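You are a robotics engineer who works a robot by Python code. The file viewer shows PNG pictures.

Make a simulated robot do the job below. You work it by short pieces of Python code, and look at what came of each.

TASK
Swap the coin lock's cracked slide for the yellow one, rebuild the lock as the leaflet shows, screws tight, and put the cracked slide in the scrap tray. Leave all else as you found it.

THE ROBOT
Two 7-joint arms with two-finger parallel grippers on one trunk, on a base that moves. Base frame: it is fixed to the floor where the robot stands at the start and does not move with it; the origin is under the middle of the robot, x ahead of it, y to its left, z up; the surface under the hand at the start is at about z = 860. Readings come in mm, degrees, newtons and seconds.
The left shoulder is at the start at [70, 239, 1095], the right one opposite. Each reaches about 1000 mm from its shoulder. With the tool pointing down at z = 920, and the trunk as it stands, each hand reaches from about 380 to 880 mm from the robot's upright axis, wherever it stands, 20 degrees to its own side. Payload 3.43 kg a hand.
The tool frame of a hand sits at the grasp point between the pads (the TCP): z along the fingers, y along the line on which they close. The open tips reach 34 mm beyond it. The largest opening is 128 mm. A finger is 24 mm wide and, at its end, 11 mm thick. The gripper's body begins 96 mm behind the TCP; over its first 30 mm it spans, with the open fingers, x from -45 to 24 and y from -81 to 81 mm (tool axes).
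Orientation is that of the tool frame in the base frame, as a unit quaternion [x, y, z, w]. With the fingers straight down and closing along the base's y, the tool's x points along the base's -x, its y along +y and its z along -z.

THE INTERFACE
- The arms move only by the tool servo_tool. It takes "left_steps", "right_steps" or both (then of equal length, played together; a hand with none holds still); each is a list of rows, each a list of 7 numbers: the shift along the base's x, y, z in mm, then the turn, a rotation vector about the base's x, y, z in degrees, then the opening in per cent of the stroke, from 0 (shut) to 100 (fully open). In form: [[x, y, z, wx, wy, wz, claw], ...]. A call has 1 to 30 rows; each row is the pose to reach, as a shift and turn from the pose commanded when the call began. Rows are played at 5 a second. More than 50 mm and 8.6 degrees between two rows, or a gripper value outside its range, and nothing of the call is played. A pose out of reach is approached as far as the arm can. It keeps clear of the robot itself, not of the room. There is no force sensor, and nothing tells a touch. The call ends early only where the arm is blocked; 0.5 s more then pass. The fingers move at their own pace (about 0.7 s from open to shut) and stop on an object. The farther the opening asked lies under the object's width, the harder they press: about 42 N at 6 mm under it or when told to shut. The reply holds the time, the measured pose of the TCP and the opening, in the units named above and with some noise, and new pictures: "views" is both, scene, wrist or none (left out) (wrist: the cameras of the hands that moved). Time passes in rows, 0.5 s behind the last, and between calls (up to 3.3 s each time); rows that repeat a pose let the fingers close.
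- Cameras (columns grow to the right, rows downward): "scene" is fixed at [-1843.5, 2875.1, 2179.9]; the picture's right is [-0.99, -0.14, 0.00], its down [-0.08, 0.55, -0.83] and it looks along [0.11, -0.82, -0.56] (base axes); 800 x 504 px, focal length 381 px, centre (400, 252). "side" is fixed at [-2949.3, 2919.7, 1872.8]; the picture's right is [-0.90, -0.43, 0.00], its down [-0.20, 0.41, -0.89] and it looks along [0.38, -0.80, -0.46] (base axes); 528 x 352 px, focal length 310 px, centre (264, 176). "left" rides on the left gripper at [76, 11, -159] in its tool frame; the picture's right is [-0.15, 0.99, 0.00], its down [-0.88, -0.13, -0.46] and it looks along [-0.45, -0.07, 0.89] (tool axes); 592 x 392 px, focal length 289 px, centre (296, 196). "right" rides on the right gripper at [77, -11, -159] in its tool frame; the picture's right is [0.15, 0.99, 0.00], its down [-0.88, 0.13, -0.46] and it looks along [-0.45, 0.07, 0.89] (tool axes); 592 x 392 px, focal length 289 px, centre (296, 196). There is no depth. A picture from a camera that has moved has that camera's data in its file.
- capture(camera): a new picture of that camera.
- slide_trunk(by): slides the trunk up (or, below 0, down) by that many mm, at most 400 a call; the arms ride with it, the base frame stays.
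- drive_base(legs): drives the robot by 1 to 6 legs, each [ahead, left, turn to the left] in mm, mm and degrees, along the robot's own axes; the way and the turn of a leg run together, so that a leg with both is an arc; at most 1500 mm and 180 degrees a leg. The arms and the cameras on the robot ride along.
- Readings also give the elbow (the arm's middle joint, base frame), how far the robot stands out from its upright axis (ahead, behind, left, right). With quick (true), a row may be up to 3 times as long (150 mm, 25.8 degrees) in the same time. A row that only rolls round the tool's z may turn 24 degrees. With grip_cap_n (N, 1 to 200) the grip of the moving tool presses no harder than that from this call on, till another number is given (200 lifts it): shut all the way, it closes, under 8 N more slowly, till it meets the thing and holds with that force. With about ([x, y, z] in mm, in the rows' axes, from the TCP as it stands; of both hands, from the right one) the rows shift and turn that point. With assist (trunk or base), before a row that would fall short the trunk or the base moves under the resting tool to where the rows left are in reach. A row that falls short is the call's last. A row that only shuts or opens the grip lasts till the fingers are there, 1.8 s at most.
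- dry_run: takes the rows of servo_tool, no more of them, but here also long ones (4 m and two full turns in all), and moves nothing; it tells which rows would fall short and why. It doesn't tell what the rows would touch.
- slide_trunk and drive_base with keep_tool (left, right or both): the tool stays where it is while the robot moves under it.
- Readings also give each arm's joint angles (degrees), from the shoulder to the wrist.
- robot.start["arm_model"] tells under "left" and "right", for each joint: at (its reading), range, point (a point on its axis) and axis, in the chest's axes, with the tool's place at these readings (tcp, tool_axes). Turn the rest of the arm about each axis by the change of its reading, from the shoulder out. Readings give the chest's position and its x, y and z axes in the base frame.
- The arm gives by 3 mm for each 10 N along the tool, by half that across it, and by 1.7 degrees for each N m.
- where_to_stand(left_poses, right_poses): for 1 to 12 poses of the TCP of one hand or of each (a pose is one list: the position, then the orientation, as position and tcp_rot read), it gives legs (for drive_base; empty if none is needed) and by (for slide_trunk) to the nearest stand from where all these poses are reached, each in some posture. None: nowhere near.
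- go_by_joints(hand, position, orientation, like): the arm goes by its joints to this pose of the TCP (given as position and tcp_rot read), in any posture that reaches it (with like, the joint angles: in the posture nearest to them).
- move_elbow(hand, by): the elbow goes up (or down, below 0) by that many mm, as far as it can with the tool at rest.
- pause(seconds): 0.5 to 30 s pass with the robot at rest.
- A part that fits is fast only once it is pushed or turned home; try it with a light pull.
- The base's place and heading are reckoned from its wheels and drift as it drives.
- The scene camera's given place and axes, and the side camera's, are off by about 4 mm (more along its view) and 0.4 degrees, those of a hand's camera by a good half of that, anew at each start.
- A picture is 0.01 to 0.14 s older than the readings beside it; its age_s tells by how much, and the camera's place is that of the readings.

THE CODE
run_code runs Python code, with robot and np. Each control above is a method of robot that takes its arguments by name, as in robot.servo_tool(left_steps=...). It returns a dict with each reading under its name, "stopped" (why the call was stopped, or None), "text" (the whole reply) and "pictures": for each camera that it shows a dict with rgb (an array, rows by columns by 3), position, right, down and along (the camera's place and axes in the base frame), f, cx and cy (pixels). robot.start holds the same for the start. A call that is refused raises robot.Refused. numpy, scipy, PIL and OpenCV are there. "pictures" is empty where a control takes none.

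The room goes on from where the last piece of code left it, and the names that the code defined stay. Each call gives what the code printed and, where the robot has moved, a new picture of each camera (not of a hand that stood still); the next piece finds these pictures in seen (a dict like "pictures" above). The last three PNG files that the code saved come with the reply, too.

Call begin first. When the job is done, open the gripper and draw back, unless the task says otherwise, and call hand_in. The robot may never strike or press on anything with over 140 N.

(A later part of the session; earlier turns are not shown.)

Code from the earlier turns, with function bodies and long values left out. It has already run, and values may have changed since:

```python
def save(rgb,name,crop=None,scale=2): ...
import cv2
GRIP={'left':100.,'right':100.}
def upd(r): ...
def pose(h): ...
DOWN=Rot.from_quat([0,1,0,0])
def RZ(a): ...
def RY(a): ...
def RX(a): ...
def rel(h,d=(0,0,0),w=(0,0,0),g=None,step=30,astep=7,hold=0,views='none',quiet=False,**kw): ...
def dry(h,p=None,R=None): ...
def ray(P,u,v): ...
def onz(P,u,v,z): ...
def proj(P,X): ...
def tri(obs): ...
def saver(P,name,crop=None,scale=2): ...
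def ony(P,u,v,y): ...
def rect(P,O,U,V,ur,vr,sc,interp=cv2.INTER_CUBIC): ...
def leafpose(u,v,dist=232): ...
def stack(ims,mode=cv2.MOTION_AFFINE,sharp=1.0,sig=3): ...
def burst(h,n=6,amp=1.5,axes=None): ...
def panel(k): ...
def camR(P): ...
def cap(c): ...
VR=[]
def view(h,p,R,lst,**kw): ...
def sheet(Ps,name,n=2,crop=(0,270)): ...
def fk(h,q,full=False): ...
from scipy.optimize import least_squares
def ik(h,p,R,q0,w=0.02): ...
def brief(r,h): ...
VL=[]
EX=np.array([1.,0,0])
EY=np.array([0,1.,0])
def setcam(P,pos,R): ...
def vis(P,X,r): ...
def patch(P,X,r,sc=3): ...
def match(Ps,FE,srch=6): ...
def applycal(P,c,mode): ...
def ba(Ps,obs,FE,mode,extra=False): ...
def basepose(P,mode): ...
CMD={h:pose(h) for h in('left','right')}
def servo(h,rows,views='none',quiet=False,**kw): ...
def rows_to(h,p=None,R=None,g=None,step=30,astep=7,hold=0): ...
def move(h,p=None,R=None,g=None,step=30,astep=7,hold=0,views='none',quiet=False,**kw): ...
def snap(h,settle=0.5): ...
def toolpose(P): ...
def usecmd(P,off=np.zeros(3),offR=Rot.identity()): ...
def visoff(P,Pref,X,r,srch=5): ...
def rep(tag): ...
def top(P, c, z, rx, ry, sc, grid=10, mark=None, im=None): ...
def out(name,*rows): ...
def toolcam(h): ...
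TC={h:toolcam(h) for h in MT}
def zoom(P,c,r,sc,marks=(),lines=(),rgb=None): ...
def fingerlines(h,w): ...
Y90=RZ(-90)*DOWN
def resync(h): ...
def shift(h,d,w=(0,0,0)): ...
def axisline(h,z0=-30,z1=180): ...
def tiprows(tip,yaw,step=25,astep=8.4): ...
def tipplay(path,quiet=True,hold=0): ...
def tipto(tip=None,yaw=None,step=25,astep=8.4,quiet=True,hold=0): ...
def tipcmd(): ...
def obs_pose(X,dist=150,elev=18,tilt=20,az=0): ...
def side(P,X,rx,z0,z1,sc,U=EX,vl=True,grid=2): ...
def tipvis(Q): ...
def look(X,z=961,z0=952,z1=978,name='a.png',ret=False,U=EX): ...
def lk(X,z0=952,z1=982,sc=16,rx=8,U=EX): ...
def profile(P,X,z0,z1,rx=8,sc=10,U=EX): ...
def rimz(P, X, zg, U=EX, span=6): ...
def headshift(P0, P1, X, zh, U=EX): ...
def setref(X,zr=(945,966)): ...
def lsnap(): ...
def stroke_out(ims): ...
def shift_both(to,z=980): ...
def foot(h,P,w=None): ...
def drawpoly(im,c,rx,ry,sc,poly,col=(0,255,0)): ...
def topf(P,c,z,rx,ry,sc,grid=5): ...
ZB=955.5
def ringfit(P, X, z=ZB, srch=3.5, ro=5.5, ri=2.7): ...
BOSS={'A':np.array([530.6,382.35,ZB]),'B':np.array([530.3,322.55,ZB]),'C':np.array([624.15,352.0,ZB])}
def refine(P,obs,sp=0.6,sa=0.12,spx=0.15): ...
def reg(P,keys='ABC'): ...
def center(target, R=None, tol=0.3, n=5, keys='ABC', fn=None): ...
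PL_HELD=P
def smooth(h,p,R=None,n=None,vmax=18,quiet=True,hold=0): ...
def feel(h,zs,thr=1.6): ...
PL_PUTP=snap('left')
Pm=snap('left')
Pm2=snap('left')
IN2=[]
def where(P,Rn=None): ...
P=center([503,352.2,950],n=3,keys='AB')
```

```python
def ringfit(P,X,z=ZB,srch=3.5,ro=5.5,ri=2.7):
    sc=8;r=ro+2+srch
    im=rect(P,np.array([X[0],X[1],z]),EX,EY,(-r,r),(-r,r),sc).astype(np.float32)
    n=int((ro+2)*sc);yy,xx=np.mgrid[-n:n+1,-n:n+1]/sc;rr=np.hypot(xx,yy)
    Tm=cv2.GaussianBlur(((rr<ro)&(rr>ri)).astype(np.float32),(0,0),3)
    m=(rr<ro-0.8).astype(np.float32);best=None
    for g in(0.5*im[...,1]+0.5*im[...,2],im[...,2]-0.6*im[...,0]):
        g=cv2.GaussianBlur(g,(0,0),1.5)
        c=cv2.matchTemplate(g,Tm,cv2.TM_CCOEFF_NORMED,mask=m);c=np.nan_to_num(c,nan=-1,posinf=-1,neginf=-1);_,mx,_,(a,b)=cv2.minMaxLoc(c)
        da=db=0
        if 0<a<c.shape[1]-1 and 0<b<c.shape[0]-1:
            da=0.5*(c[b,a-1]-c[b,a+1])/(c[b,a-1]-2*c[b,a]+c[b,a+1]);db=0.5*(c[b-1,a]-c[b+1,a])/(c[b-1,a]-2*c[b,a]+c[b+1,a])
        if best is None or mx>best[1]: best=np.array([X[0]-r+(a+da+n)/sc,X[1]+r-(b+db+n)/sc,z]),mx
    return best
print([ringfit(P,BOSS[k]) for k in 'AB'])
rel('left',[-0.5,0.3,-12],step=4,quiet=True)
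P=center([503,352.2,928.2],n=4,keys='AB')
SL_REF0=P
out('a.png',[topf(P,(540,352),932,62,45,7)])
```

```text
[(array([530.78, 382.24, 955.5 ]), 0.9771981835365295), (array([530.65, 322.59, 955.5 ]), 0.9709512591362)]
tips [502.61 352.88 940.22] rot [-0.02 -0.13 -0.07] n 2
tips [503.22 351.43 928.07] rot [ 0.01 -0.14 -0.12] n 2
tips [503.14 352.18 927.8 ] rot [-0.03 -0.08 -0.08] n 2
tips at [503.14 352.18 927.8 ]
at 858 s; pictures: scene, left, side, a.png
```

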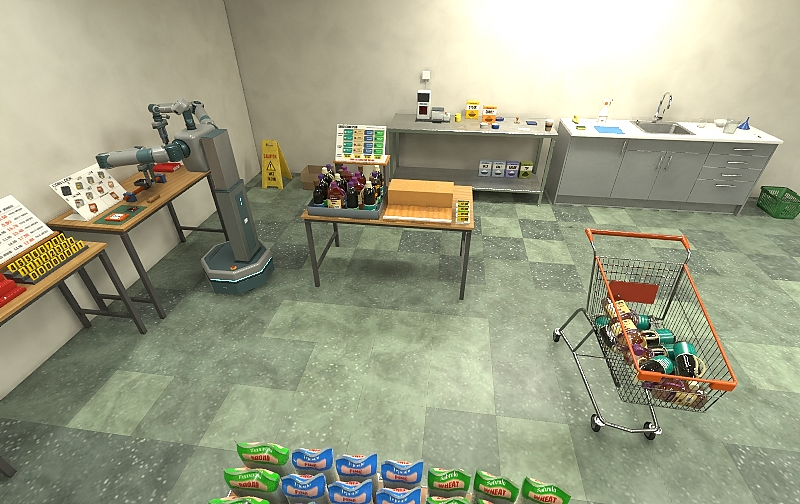

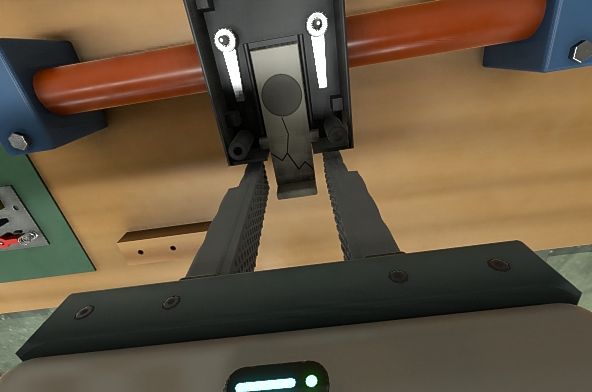

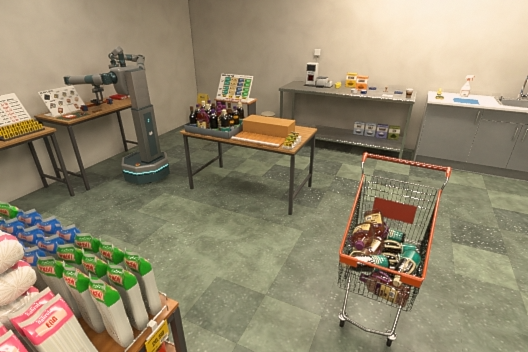

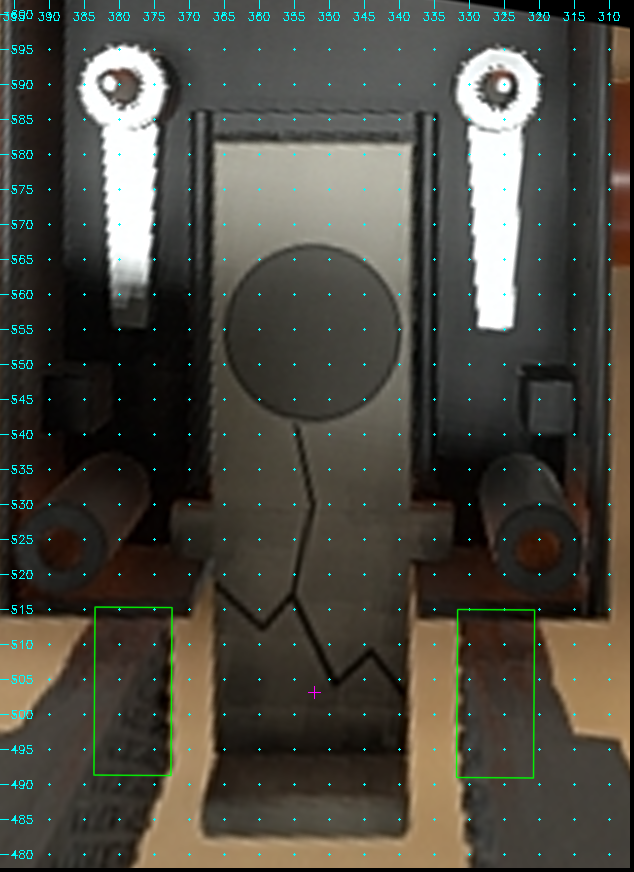

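```python
rel('left',g=0,hold=6,grip_cap_n=25)
P=reg(snap('left'),'AB');SL_REF1=P;t,w=where(P);print(t,w);SL_T=t.copy()
ims=[zoom(P,(285,110),(65,100),3.2)]
for z,dx in ((931,0),(936,0.3),(944,1),(954,1),(975,1)):
    rel('left',np.array([SL_T[0]+dx,SL_T[1],z])-t,step=2.5,quiet=True)
    P=reg(snap('left'),'AB');t,w=where(P);print(t,w,P['nreg'],P['w'])
    ims.append(zoom(P,(285,110),(65,100),3.2))
out('a.png',ims[:3],ims[3:]);SL_HELD=P
```

```text
left t 860.4 cmd [502.33 353.09 960.4 ] err [ 0.97 -0.29  1.6 ] [-0.11  0.   -0.16] w 27.4 J [87.6, 24.1, -98.6, 115.2, 83.7, -82.1, -88.8]   
[503.05 352.08 928.02] [-0.14  0.07 -0.17]
[502.99 352.19 931.1 ] [-0.05  0.04 -0.17] 2 27.4
[504.05 352.34 936.22] [-0.1   0.03 -0.14] 2 27.4
[504.05 351.82 943.73] [-0.09 -0.01 -0.15] 2 27.4
[503.55 352.94 953.4 ] [-0.09 -0.02 -0.15] 2 27.4
[504.14 351.9  974.48] [-0.11  0.06 -0.16] 2 27.4
at 870 s; pictures: scene, left, side, a.png
```

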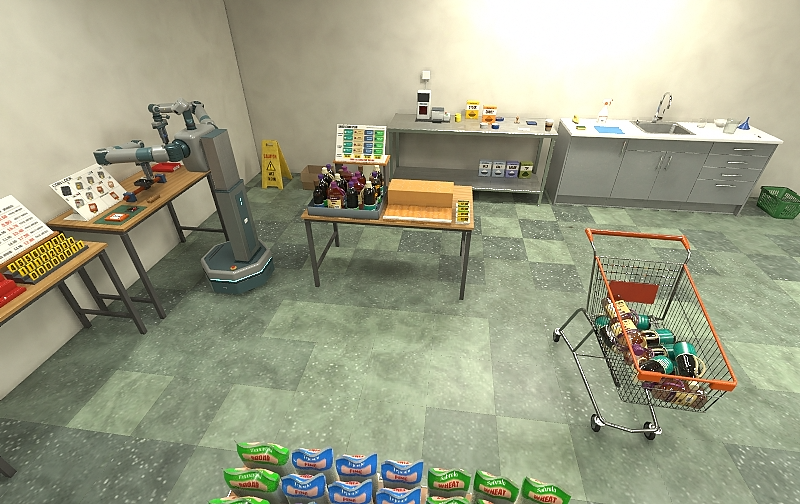

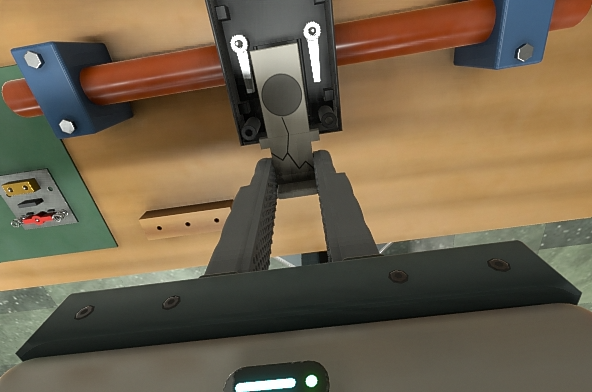

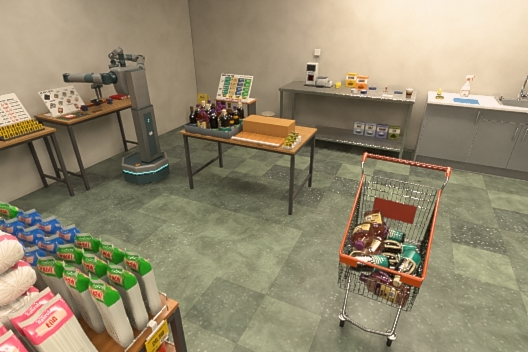

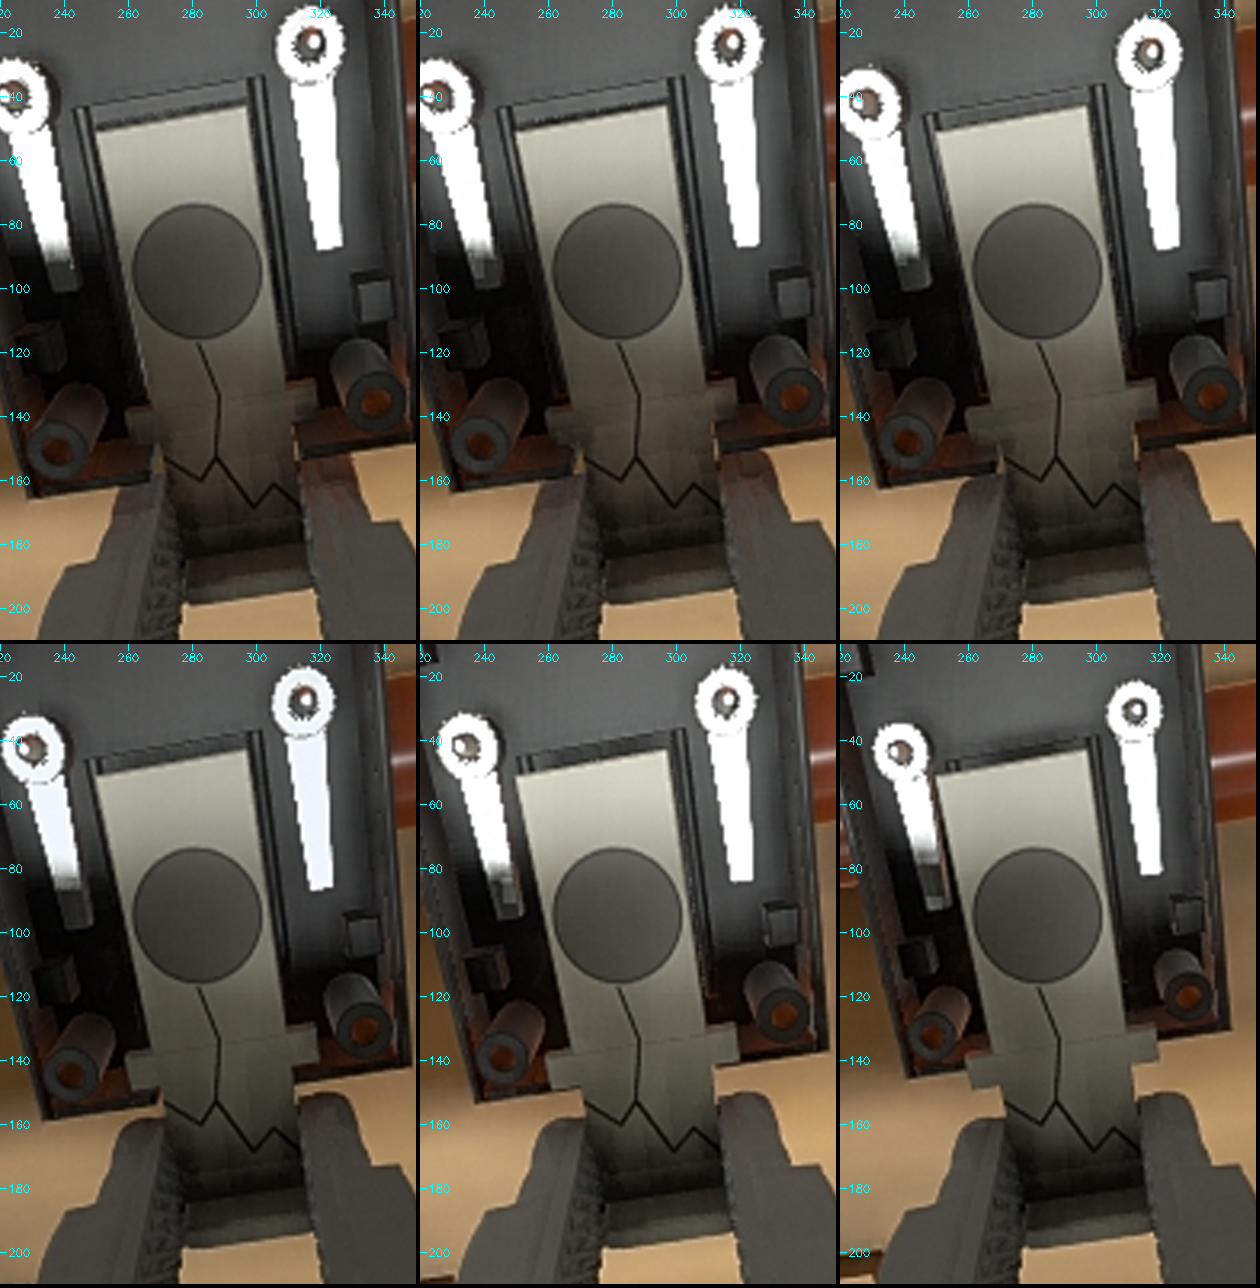

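```python
tipto([470,-90,1030],0,quiet=False)
smooth('left',[410,230,1010],vmax=25);smooth('left',[400,220,906],quiet=False)
P=feel('left',[900,898.5,897.2,896,894.8,893.6,892.4])
```

```text
right t 872.2 cmd [ 469.3  -88.6 1202.5] err [ 0.8 -0.3  0.1] [ 0.    0.34 -0.11] w 28.5 J [112.8, 68.5, -89.1, 118.5, -71.6, 105.3, -127.3]   
left t 877.1 cmd [400. 220. 906.] err [ 0.8 -0.7  1.1] [-0.11  0.   -0.16] w 27.4 J [81.4, 4.1, -103.1, 114.8, 76.0, -81.3, -67.7]   
900 [400.89 218.93 901.31] 1.31
898.5 [400.35 219.26 899.66] 1.16
897.2 [399.91 218.97 898.06] 0.86
896 [400.9  219.12 896.63] 0.63
894.8 [400.84 219.12 896.34] 1.54
893.6 [400.89 219.08 896.31] 2.71
at 884 s; pictures: scene, right, left, side
```

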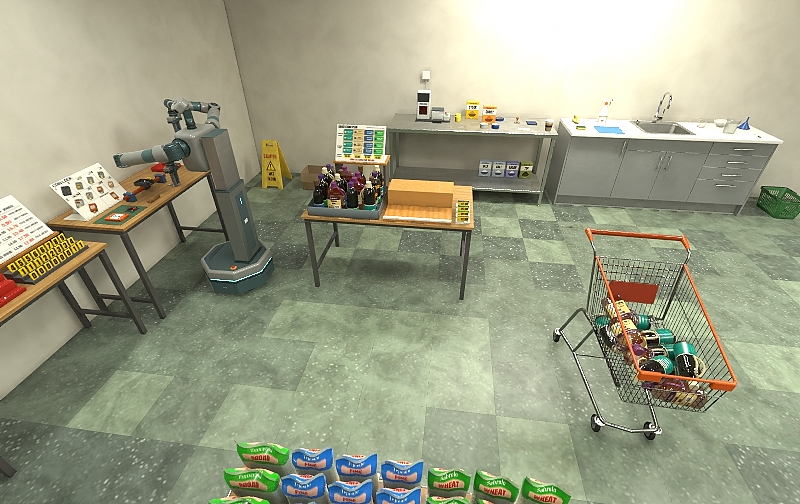

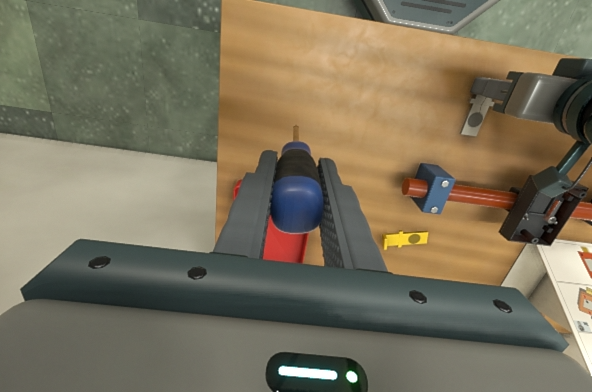

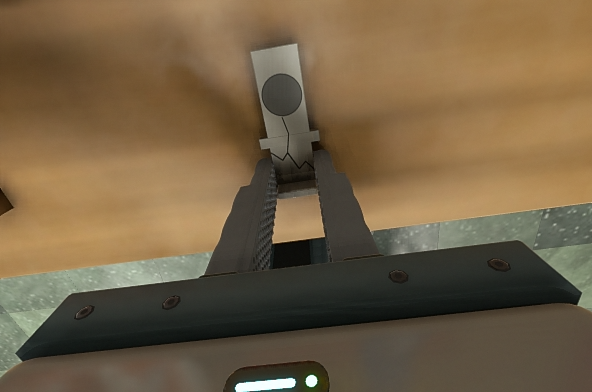

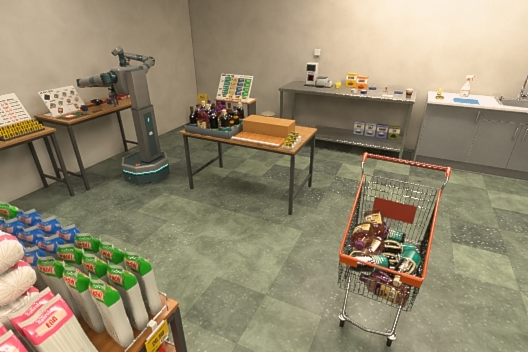

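```python
move('left',[400,220,895.6],quiet=True);SL_TAB=snap('left')
rel('left',g=36,hold=2,quiet=True)
smooth('left',[400,220,1000],vmax=25)
out('a.png',[top(VL[8],(700,175),866.5,40,70,7)],[top(VR[5],(700,175),866.5,40,70,7)])
Ry=RZ(-90+12)*DOWN
move('left',[600,200,1020],Ry)
r=robot.dry_run(left_steps=[[float(x) for x in a] for a in rows_to('left',[712,145,1000],Ry,step=60)]+[[112,-55,-124,0,0,0,36]]);print(r['text'])
```

```text
left t 891.9 cmd [ 600.  200. 1020.] err [0.4 0.2 1. ] [ 0.41 -0.04  0.02] w 46.2 J [89.1, 2.2, -91.8, 81.4, 89.1, -88.2, 1.1]   
every row is in reach
at 892 s; pictures: scene, left, side, a.png
```

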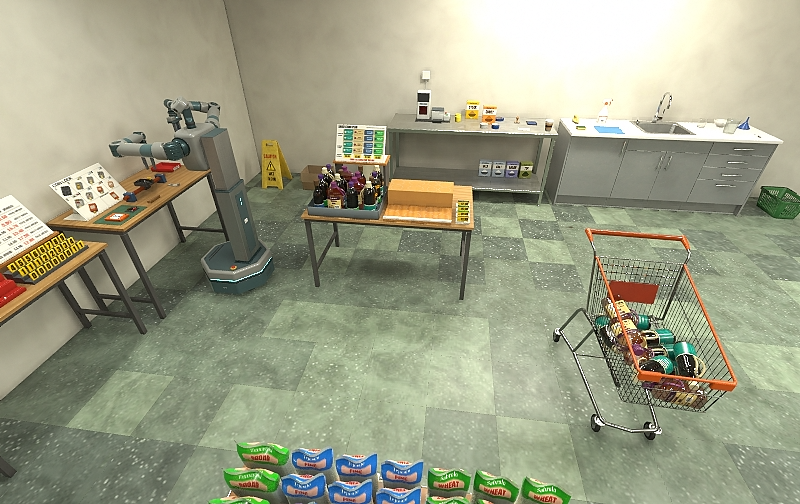

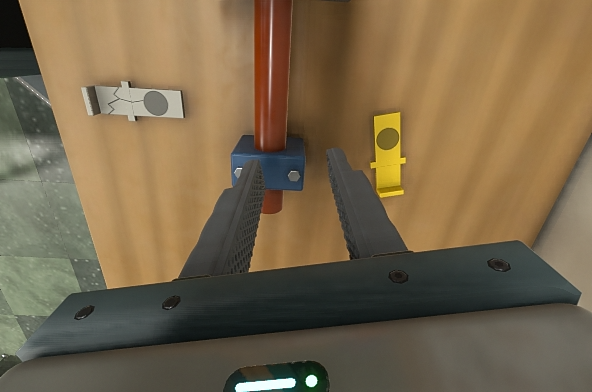

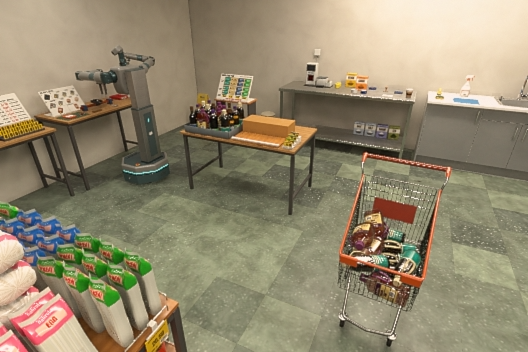

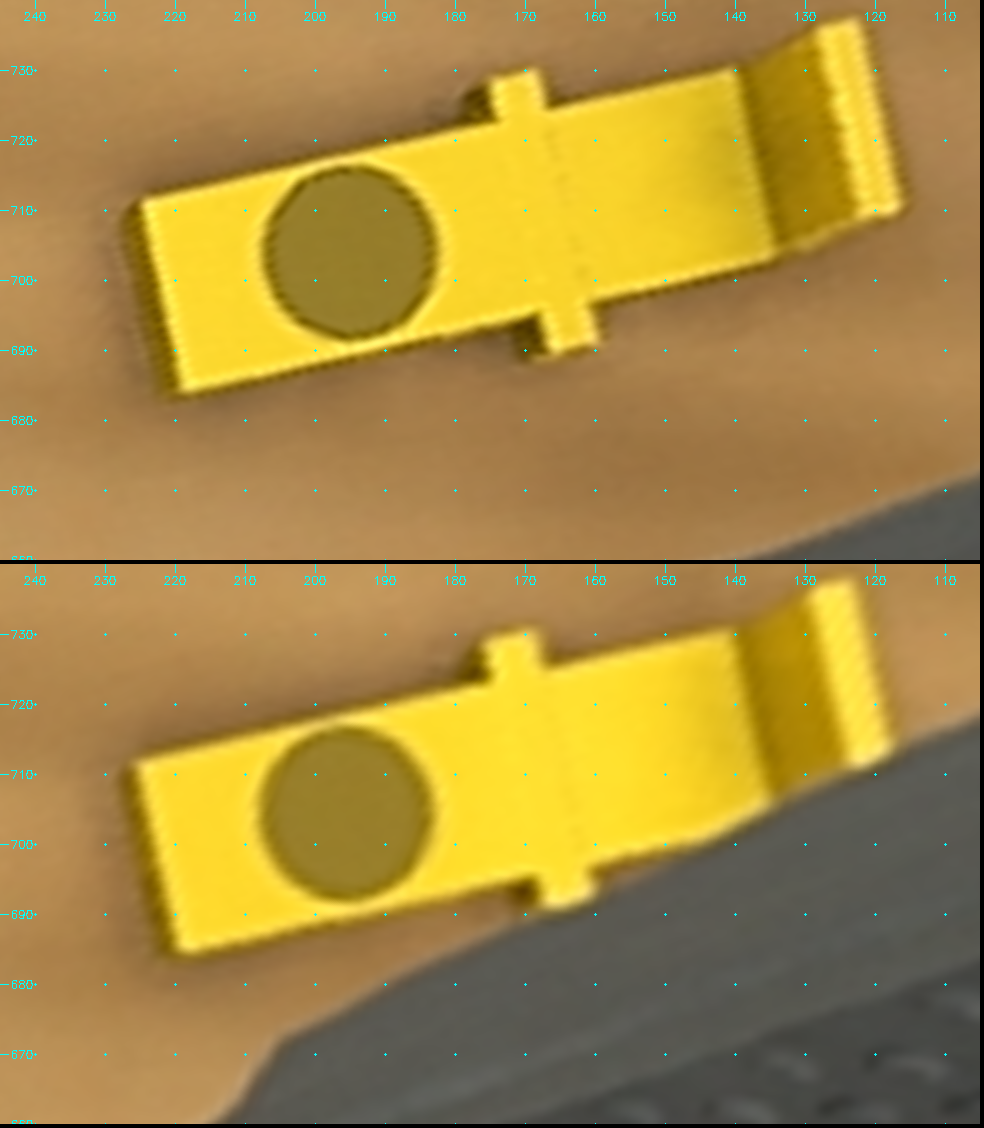

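```python
def toolP(P):
    Q=dict(TC[P['h']]);Q['rgb']=P['rgb'];Q['h']=P['h'];return Q
def sample(P,X):
    d=X-P['position'];a=d@P['along']
    mu=(P['cx']+P['f']*(d@P['right'])/a).astype(np.float32);mv=(P['cy']+P['f']*(d@P['down'])/a).astype(np.float32)
    return cv2.remap(np.asarray(P['rgb']).astype(np.float32),mu-0.5,mv-0.5,cv2.INTER_CUBIC)
def edges(P,pts,nrm,sign,span=2.5,ch=(.4,.4,.2)):
    s=np.arange(-span,span+.01,0.1)
    g=sample(P,pts[:,None,:]+s[None,:,None]*nrm[:,None,:])@np.array(ch)
    g=cv2.GaussianBlur(g.astype(np.float32),(0,0),sigmaX=2.5,sigmaY=0.01)
    d=np.gradient(g,axis=1)*sign;i=d.argmax(1)
    return pts+s[i][:,None]*nrm,d.max(1)
def slidepose(P,c,u,span=2.5):
    # P in any frame with horizontal slide top; c guess of the disc centre, u guess of the direction
    c=np.array(c,float);u=np.array(u,float)
    for it in range(3):
        a=np.radians(np.r_[np.arange(-55,56,5),np.arange(125,236,5)]);v=np.array([-u[1],u[0],0])
        n=np.cos(a)[:,None]*u+np.sin(a)[:,None]*v
        E,w=edges(P,c+12.5*n,n,1,span if it==0 else 1.2)
        s=least_squares(lambda x:np.linalg.norm(E[:,:2]-x[:2],axis=1)-x[2],[c[0],c[1],12.5],loss='soft_l1',f_scale=0.2);c[:2]=s.x[:2];rad=s.x[2]
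    return c,rad
TS=toolP(SL_TAB);print(slidepose(TS,[51.5,0,30],[1,0,0]),slidepose(toolP(SL_REF1),[51.5,0,30],[1,0,0]),slidepose(toolP(SL_HELD),[51.5,0,30],[1,0,0]))
Ry=RZ(-77.3)*DOWN
move('left',[715.5,144.8,1000],Ry,g=33)
move('left',[715.5,144.8,925],Ry,step=15)
P=snap('left')
def trect(P,z,xr=(-20,90),yr=25,sc=8):
    return rect(toolP(P),np.array([0,0,z]),EY,EX,(-yr,yr),xr,sc)
zt=toolpose(P)[0][2]-866.5
print(zt,slidepose(toolP(P),[51.5,0,zt],[1,0,0],4))
out('a.png',[trect(SL_TAB,30),trect(P,zt)])
```

```text
(array([51.49, -0.5 , 30.  ]), np.float64(12.731777014350909)) (array([51.48, -0.65, 30.  ]), np.float64(12.746607533235341)) (array([51.48, -0.6 , 30.  ]), np.float64(12.736897905331762))
left t 894.4 cmd [ 715.5  144.8 1000. ] err [-0.5 -2.8  1. ] [ 0.04 -0.32 -0.2 ] w 42.2 J [86.6, -16.9, -90.4, 34.1, 87.3, -87.2, -26.6]   
left t 896.5 cmd [715.5 144.8 925. ] err [-1.6  0.6  0.9] [ 0.04 -0.32 -0.2 ] w 42.2 J [80.1, -19.3, -91.2, 27.3, 83.5, -82.3, -30.4]   
59.360095080330666 (array([50.82, -0.38, 59.36]), np.float64(12.646261165325635))
at 897 s; pictures: scene, left, side, a.png
```

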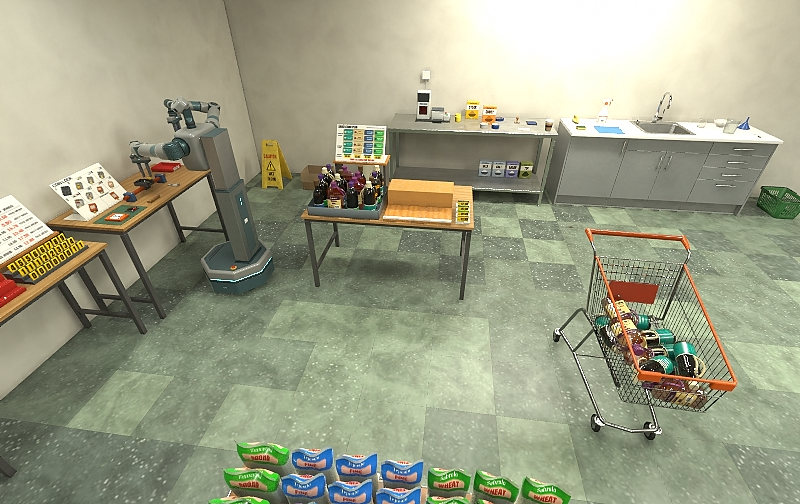

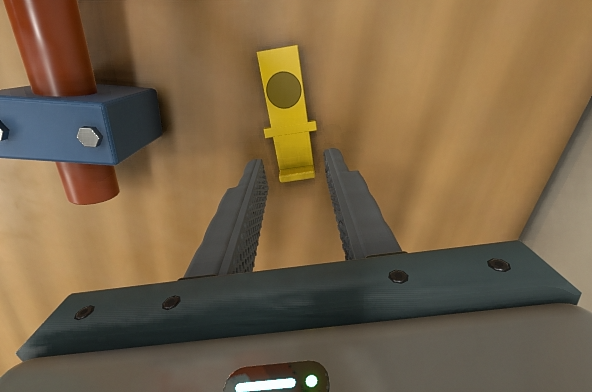

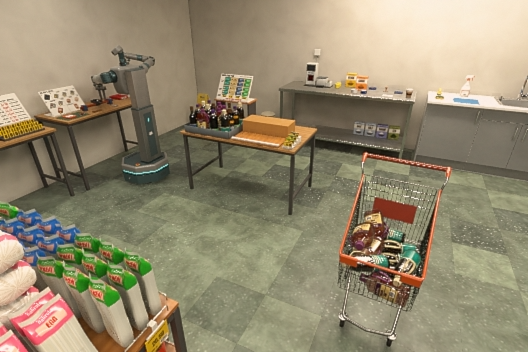

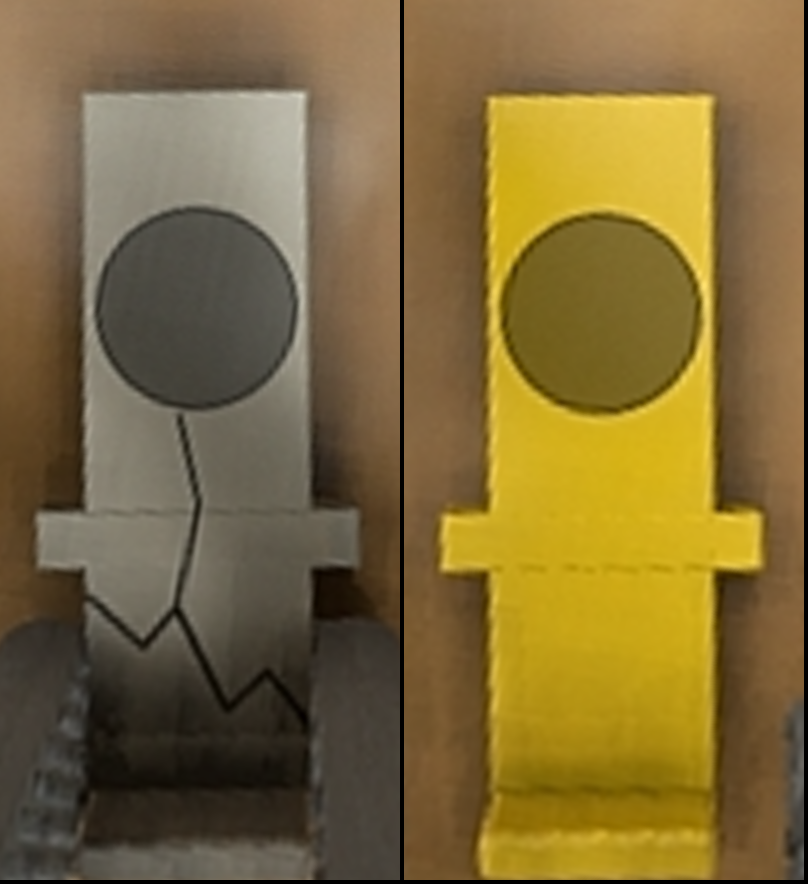

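```python
move('left',[715.5,144.5,903],Ry,step=8,quiet=True)
for z in (898.5,896.4,896.4):
    P=snap('left');tp,tR=toolpose(P);zt=tp[2]-866.5
    c,rad=slidepose(toolP(P),[51.5,0,zt],[1,0,0],3);print(tp,c,rad)
    d=tR.apply([c[0]-51.5,c[1]+0.4,0]);d[2]=z-tp[2]
    rel('left',d,step=2.5,quiet=True)
P=snap('left');print(toolpose(P)[0],slidepose(toolP(P),[51.5,0,30],[1,0,0]))
rel('left',g=0,hold=6,grip_cap_n=25)
P1=snap('left');print(slidepose(toolP(P1),[51.5,0,30],[1,0,0]))
rel('left',[0,0,15],step=4,quiet=True)
P2=snap('left');print(slidepose(toolP(P2),[51.5,0,30],[1,0,0]))
out('a.png',[trect(Q,30) for Q in(SL_REF1,P,P1,P2)])
```

```text
[715.7  144.07 904.21] [51.3  -0.47 37.71] 12.638992666024599
[717.05 143.8  899.  ] [52.34 -0.73 32.5 ] 12.66571511786791
[715.32 144.54 895.32] [51.47 -0.03 28.82] 12.618865866051316
[714.71 144.09 896.55] (array([51.44, -0.22, 30.  ]), np.float64(12.622574971617999))
left t 905.5 cmd [715.33 145.08 895.77] err [-0.33  0.42  1.13] [ 0.41 -0.04 -0.04] w 27.5 J [77.5, -22.9, -90.9, 18.6, 82.2, -80.3, -35.2]   
(array([51.87,  0.15, 30.  ]), np.float64(12.616782285456964))
(array([51.87,  0.15, 30.  ]), np.float64(12.614562858770455))
at 908 s; pictures: scene, left, side, a.png
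```

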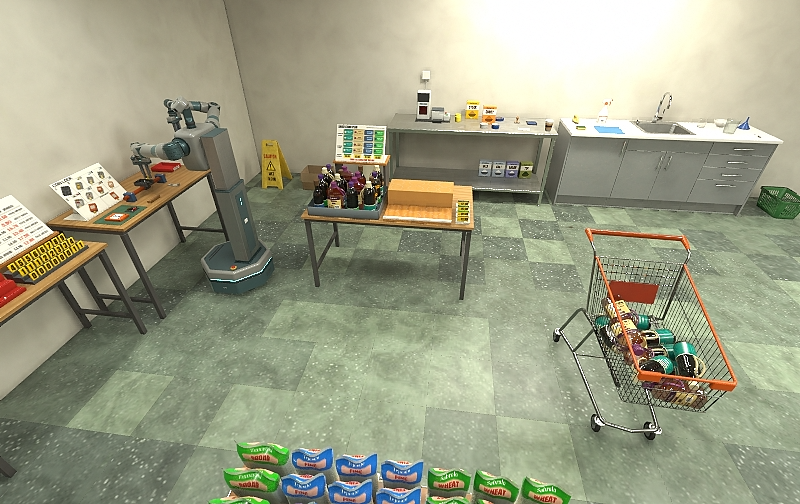

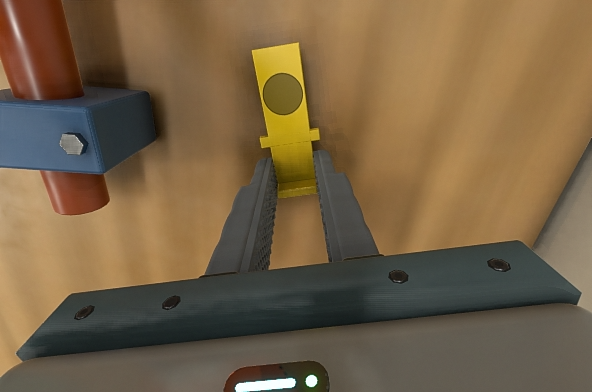

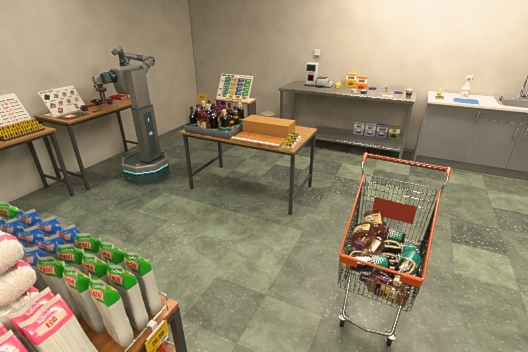

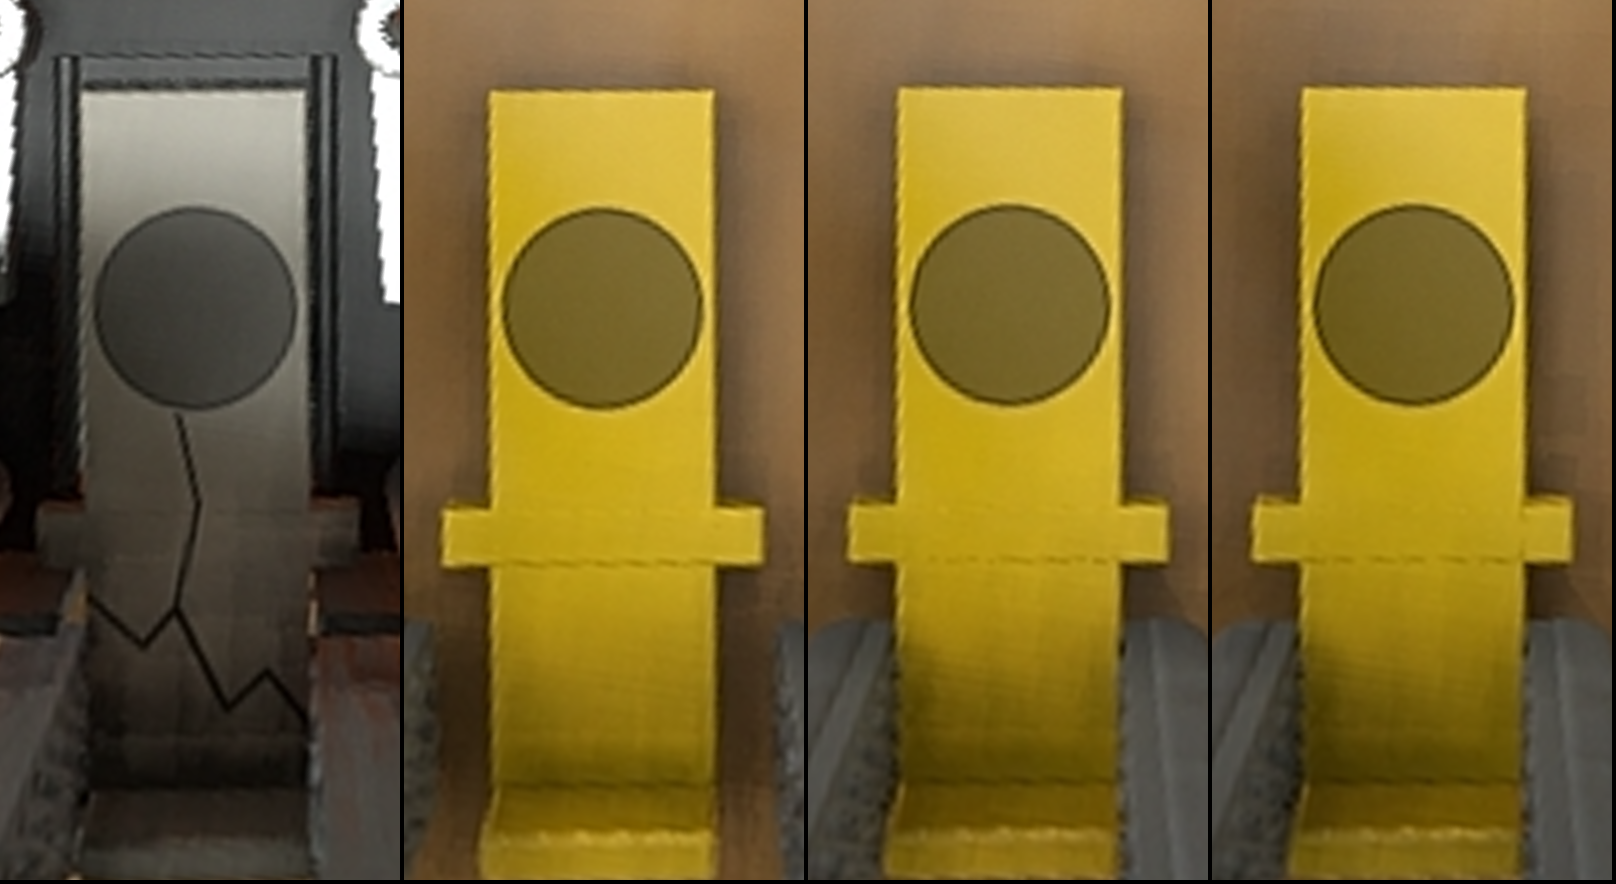

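```python
smooth('left',[700,160,1010],vmax=25)
smooth('left',[504,352.7,1015],RZ(-180.05)*DOWN,vmax=25,quiet=False)
P=center([504,352.65,958],n=4,keys='AB')
def slidew(P):
    c,rad=slidepose(toolP(P),[51.8,0,30],[1,0,0]);p,R=toolpose(P);print('disc tool',c,round(rad,2),'world',p+R.apply(c))
slidew(P)
out('a.png',[top(P,(540,352),where(P)[0][2]+4,62,45,7),top(P,(540,352),932,62,45,7)])
```

```text
left t 916.8 cmd [ 504.   352.7 1015. ] err [1.  1.  0.8] [-0.11  0.11 -0.06] w 27.5 J [86.4, 24.8, -89.9, 115.7, 86.2, -90.0, -89.3]   
tips [505.42 353.14 982.19] rot [-0.09  0.05 -0.1 ] n 2
tips [503.58 351.24 957.91] rot [-0.11  0.12 -0.06] n 2
tips [504.49 352.32 958.27] rot [-0.08  0.12 -0.06] n 2
tips [504.49 352.29 958.4 ] rot [-0.08  0.11 -0.06] n 2
disc tool [51.87  0.14 30.  ] 12.62 world [556.36 352.05 962.29]
at 922 s; pictures: scene, left, side, a.png
```

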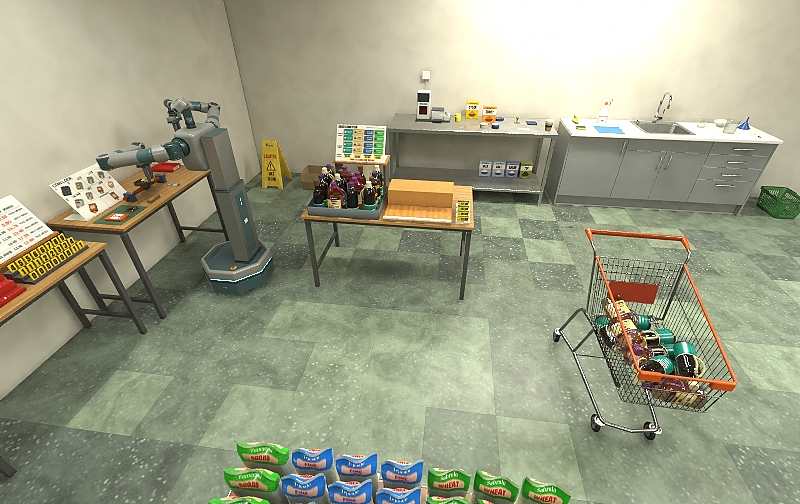

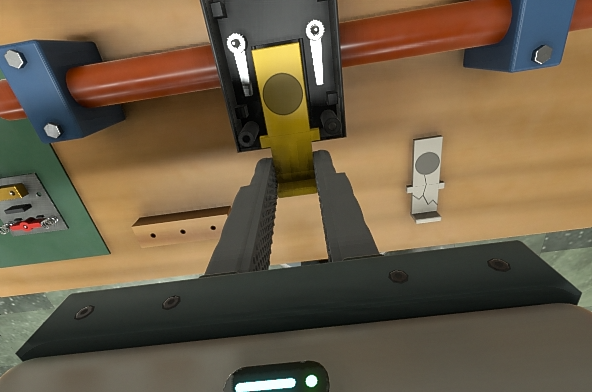

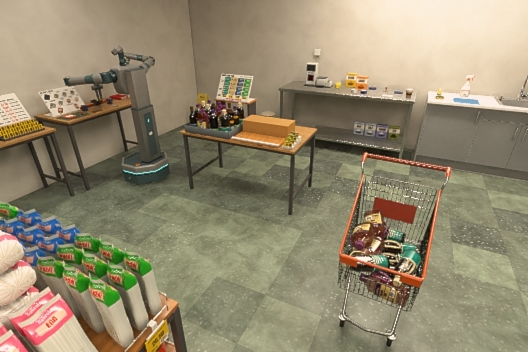

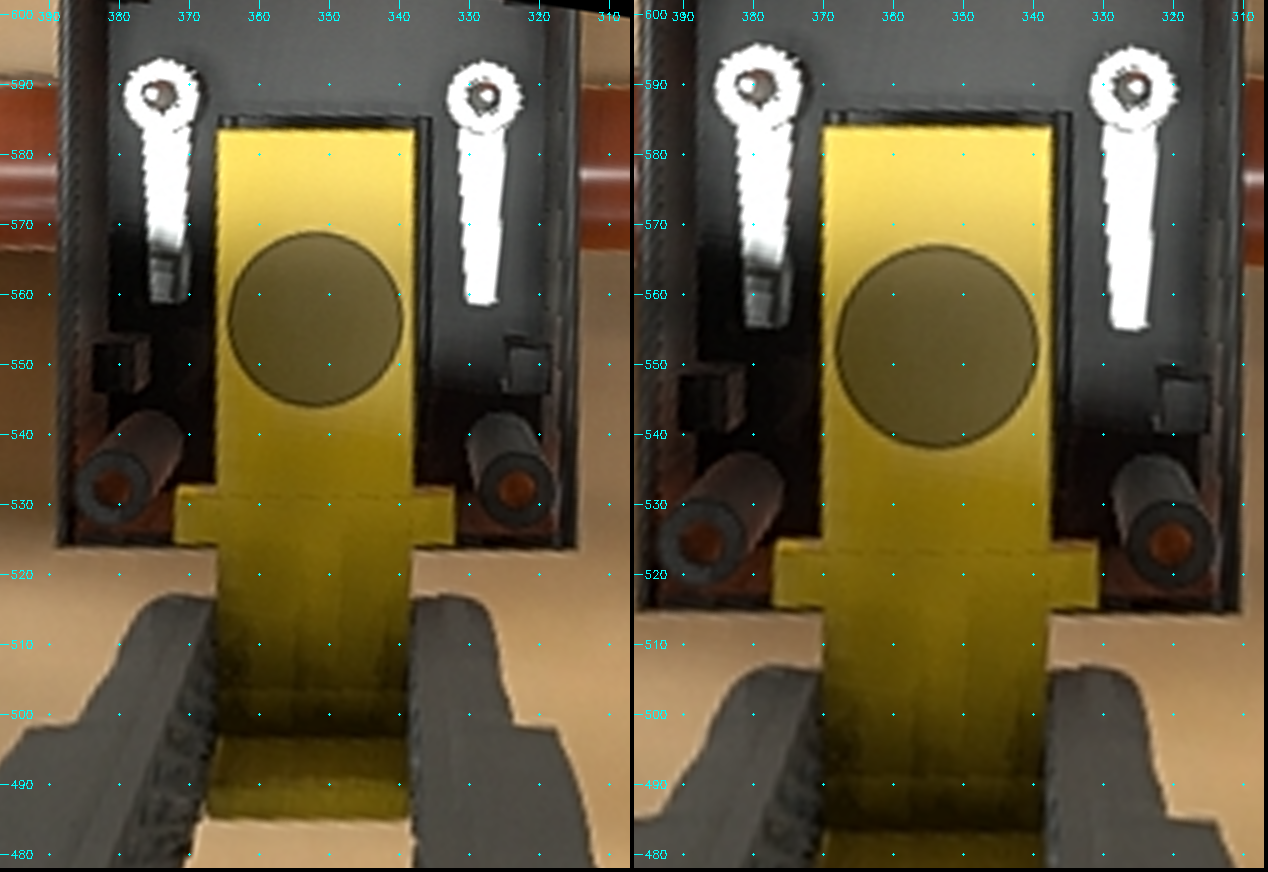

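```python
def descend(steps,keys='AB',chk=None,lag=1.6,fn=None):
    fn=fn or (lambda Q:reg(Q,keys))
    P=fn(snap('left'));t,w=where(P)
    for s in steps:
        d=np.array(s,float)-t
        if np.linalg.norm(d[:2])>0.55 and d[2]<-1:
            rel('left',[d[0],d[1],0],quiet=True);P=fn(snap('left'));t,w=where(P);d=np.array(s,float)-t
            if np.linalg.norm(d[:2])>0.9: d[:2]*=0.6
        rel('left',d,step=1.5,quiet=True);P=fn(snap('left'));t,w=where(P)
        print(s,'tips',t,w,P['nreg'],'zlag',round(t[2]-(CMD['left'][0][2]-34),2))
        if chk: chk(P)
        if t[2]-s[2]>lag: print('held up');break
    return P
P=descend([(503.8,352.62,z) for z in(954.5,951.5,948.5,945,941)]+[(503.2,352.62,937.5),(503.0,352.62,935)],chk=slidew)
out('a.png',[top(P,(540,352),where(P)[0][2]+4,62,45,7),top(SL_REF1,(540,352),932,62,45,7)])
```

```text
(503.8, 352.62, 954.5) tips [503.24 352.76 953.29] [-0.1   0.11 -0.1 ] 2 zlag 0.41
disc tool [51.86  0.13 30.  ] 12.63 world [555.11 352.5  957.19]
(503.8, 352.62, 951.5) tips [503.33 352.48 952.67] [-0.08  0.09 -0.12] 2 zlag 1.54
disc tool [51.87  0.12 30.  ] 12.62 world [555.2  352.21 956.59]
(503.8, 352.62, 948.5) tips [504.09 353.05 948.77] [-0.06  0.11 -0.09] 2 zlag 1.81
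disc tool [51.87  0.12 30.  ] 12.62 world [555.96 352.81 952.67]
(503.8, 352.62, 945) tips [503.95 352.76 945.  ] [-0.09  0.11 -0.07] 2 zlag 1.81
disc tool [51.86  0.12 30.  ] 12.62 world [555.81 352.54 948.9 ]
(503.8, 352.62, 941) tips [503.84 352.55 941.23] [-0.05  0.1  -0.09] 2 zlag 2.04
disc tool [51.86  0.13 30.  ] 12.62 world [555.71 352.3  945.13]
(503.2, 352.62, 937.5) tips [502.67 353.36 937.32] [-0.13  0.03 -0.08] 2 zlag 1.96
disc tool [51.86  0.11 30.  ] 12.63 world [554.54 353.14 941.29]
(503.0, 352.62, 935) tips [502.74 352.11 935.71] [-0.05  0.11 -0.12] 2 zlag 1.7
disc tool [51.86  0.12 30.  ] 12.63 world [554.61 351.84 939.61]
at 935 s; pictures: scene, left, side, a.png
```

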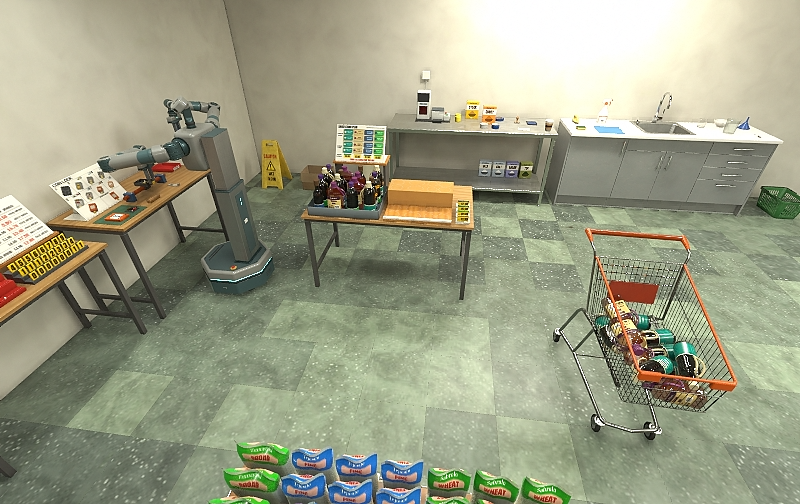

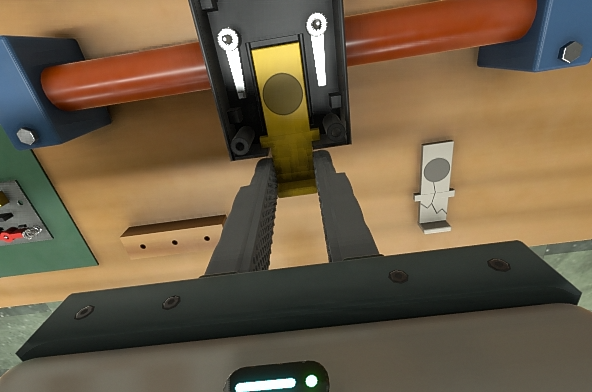

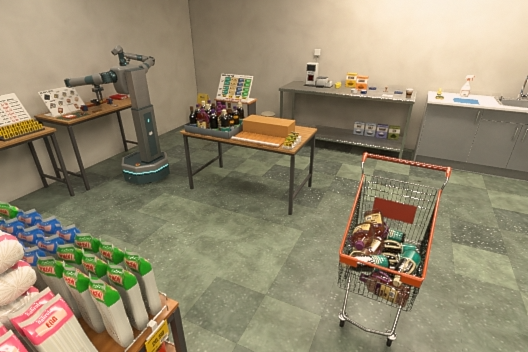

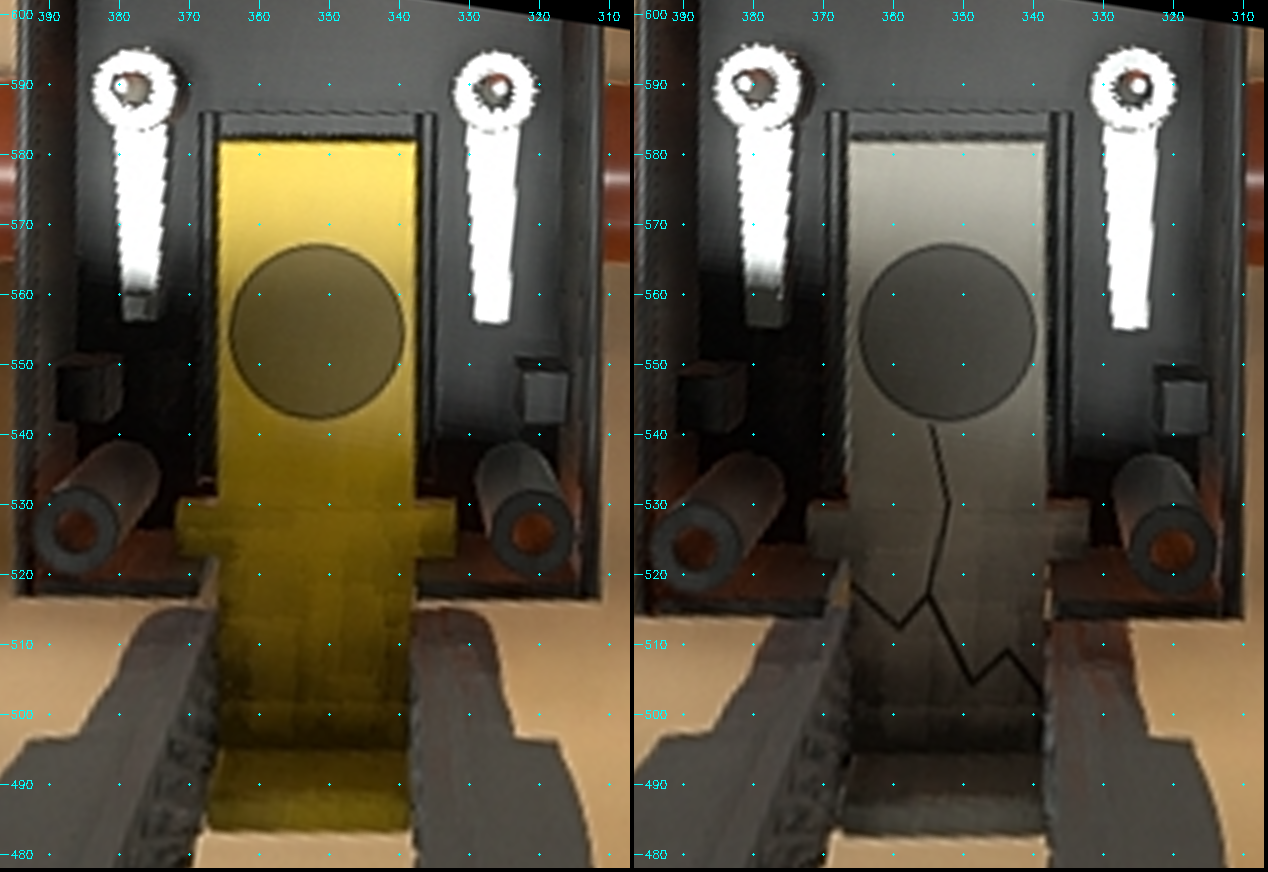

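```python
P=descend([(502.8,352.6,z) for z in(933.8,932,930.2,928.6,927.6)],chk=slidew)
out('a.png',[top(P,(540,352),932,62,45,7),top(SL_REF1,(540,352),932,62,45,7)])
```

```text
(502.8, 352.6, 933.8) tips [502.55 353.3  933.9 ] [-0.11  0.05 -0.05] 2 zlag 1.78
disc tool [51.87  0.12 30.  ] 12.63 world [554.43 353.09 937.86]
(502.8, 352.6, 932) tips [503.4  352.6  930.96] [-0.07  0.1  -0.05] 2 zlag 1.37
disc tool [51.87  0.13 30.  ] 12.63 world [555.27 352.39 934.86]
(502.8, 352.6, 930.2) tips [503.4  352.6  930.96] [-0.07  0.09 -0.05] 2 zlag 2.13
disc tool [51.87  0.12 30.  ] 12.63 world [555.28 352.4  934.87]
(502.8, 352.6, 928.6) tips [502.51 353.21 929.17] [-0.05 -0.2  -0.21] 2 zlag 2.33
disc tool [51.87  0.11 30.  ] 12.63 world [554.36 352.87 933.35]
(502.8, 352.6, 927.6) tips [502.74 352.5  929.4 ] [-0.19 -0.23 -0.09] 2 zlag 4.41
disc tool [51.87  0.11 30.  ] 12.63 world [554.59 352.27 933.61]
held up
at 945 s; pictures: scene, left, side, a.png
```

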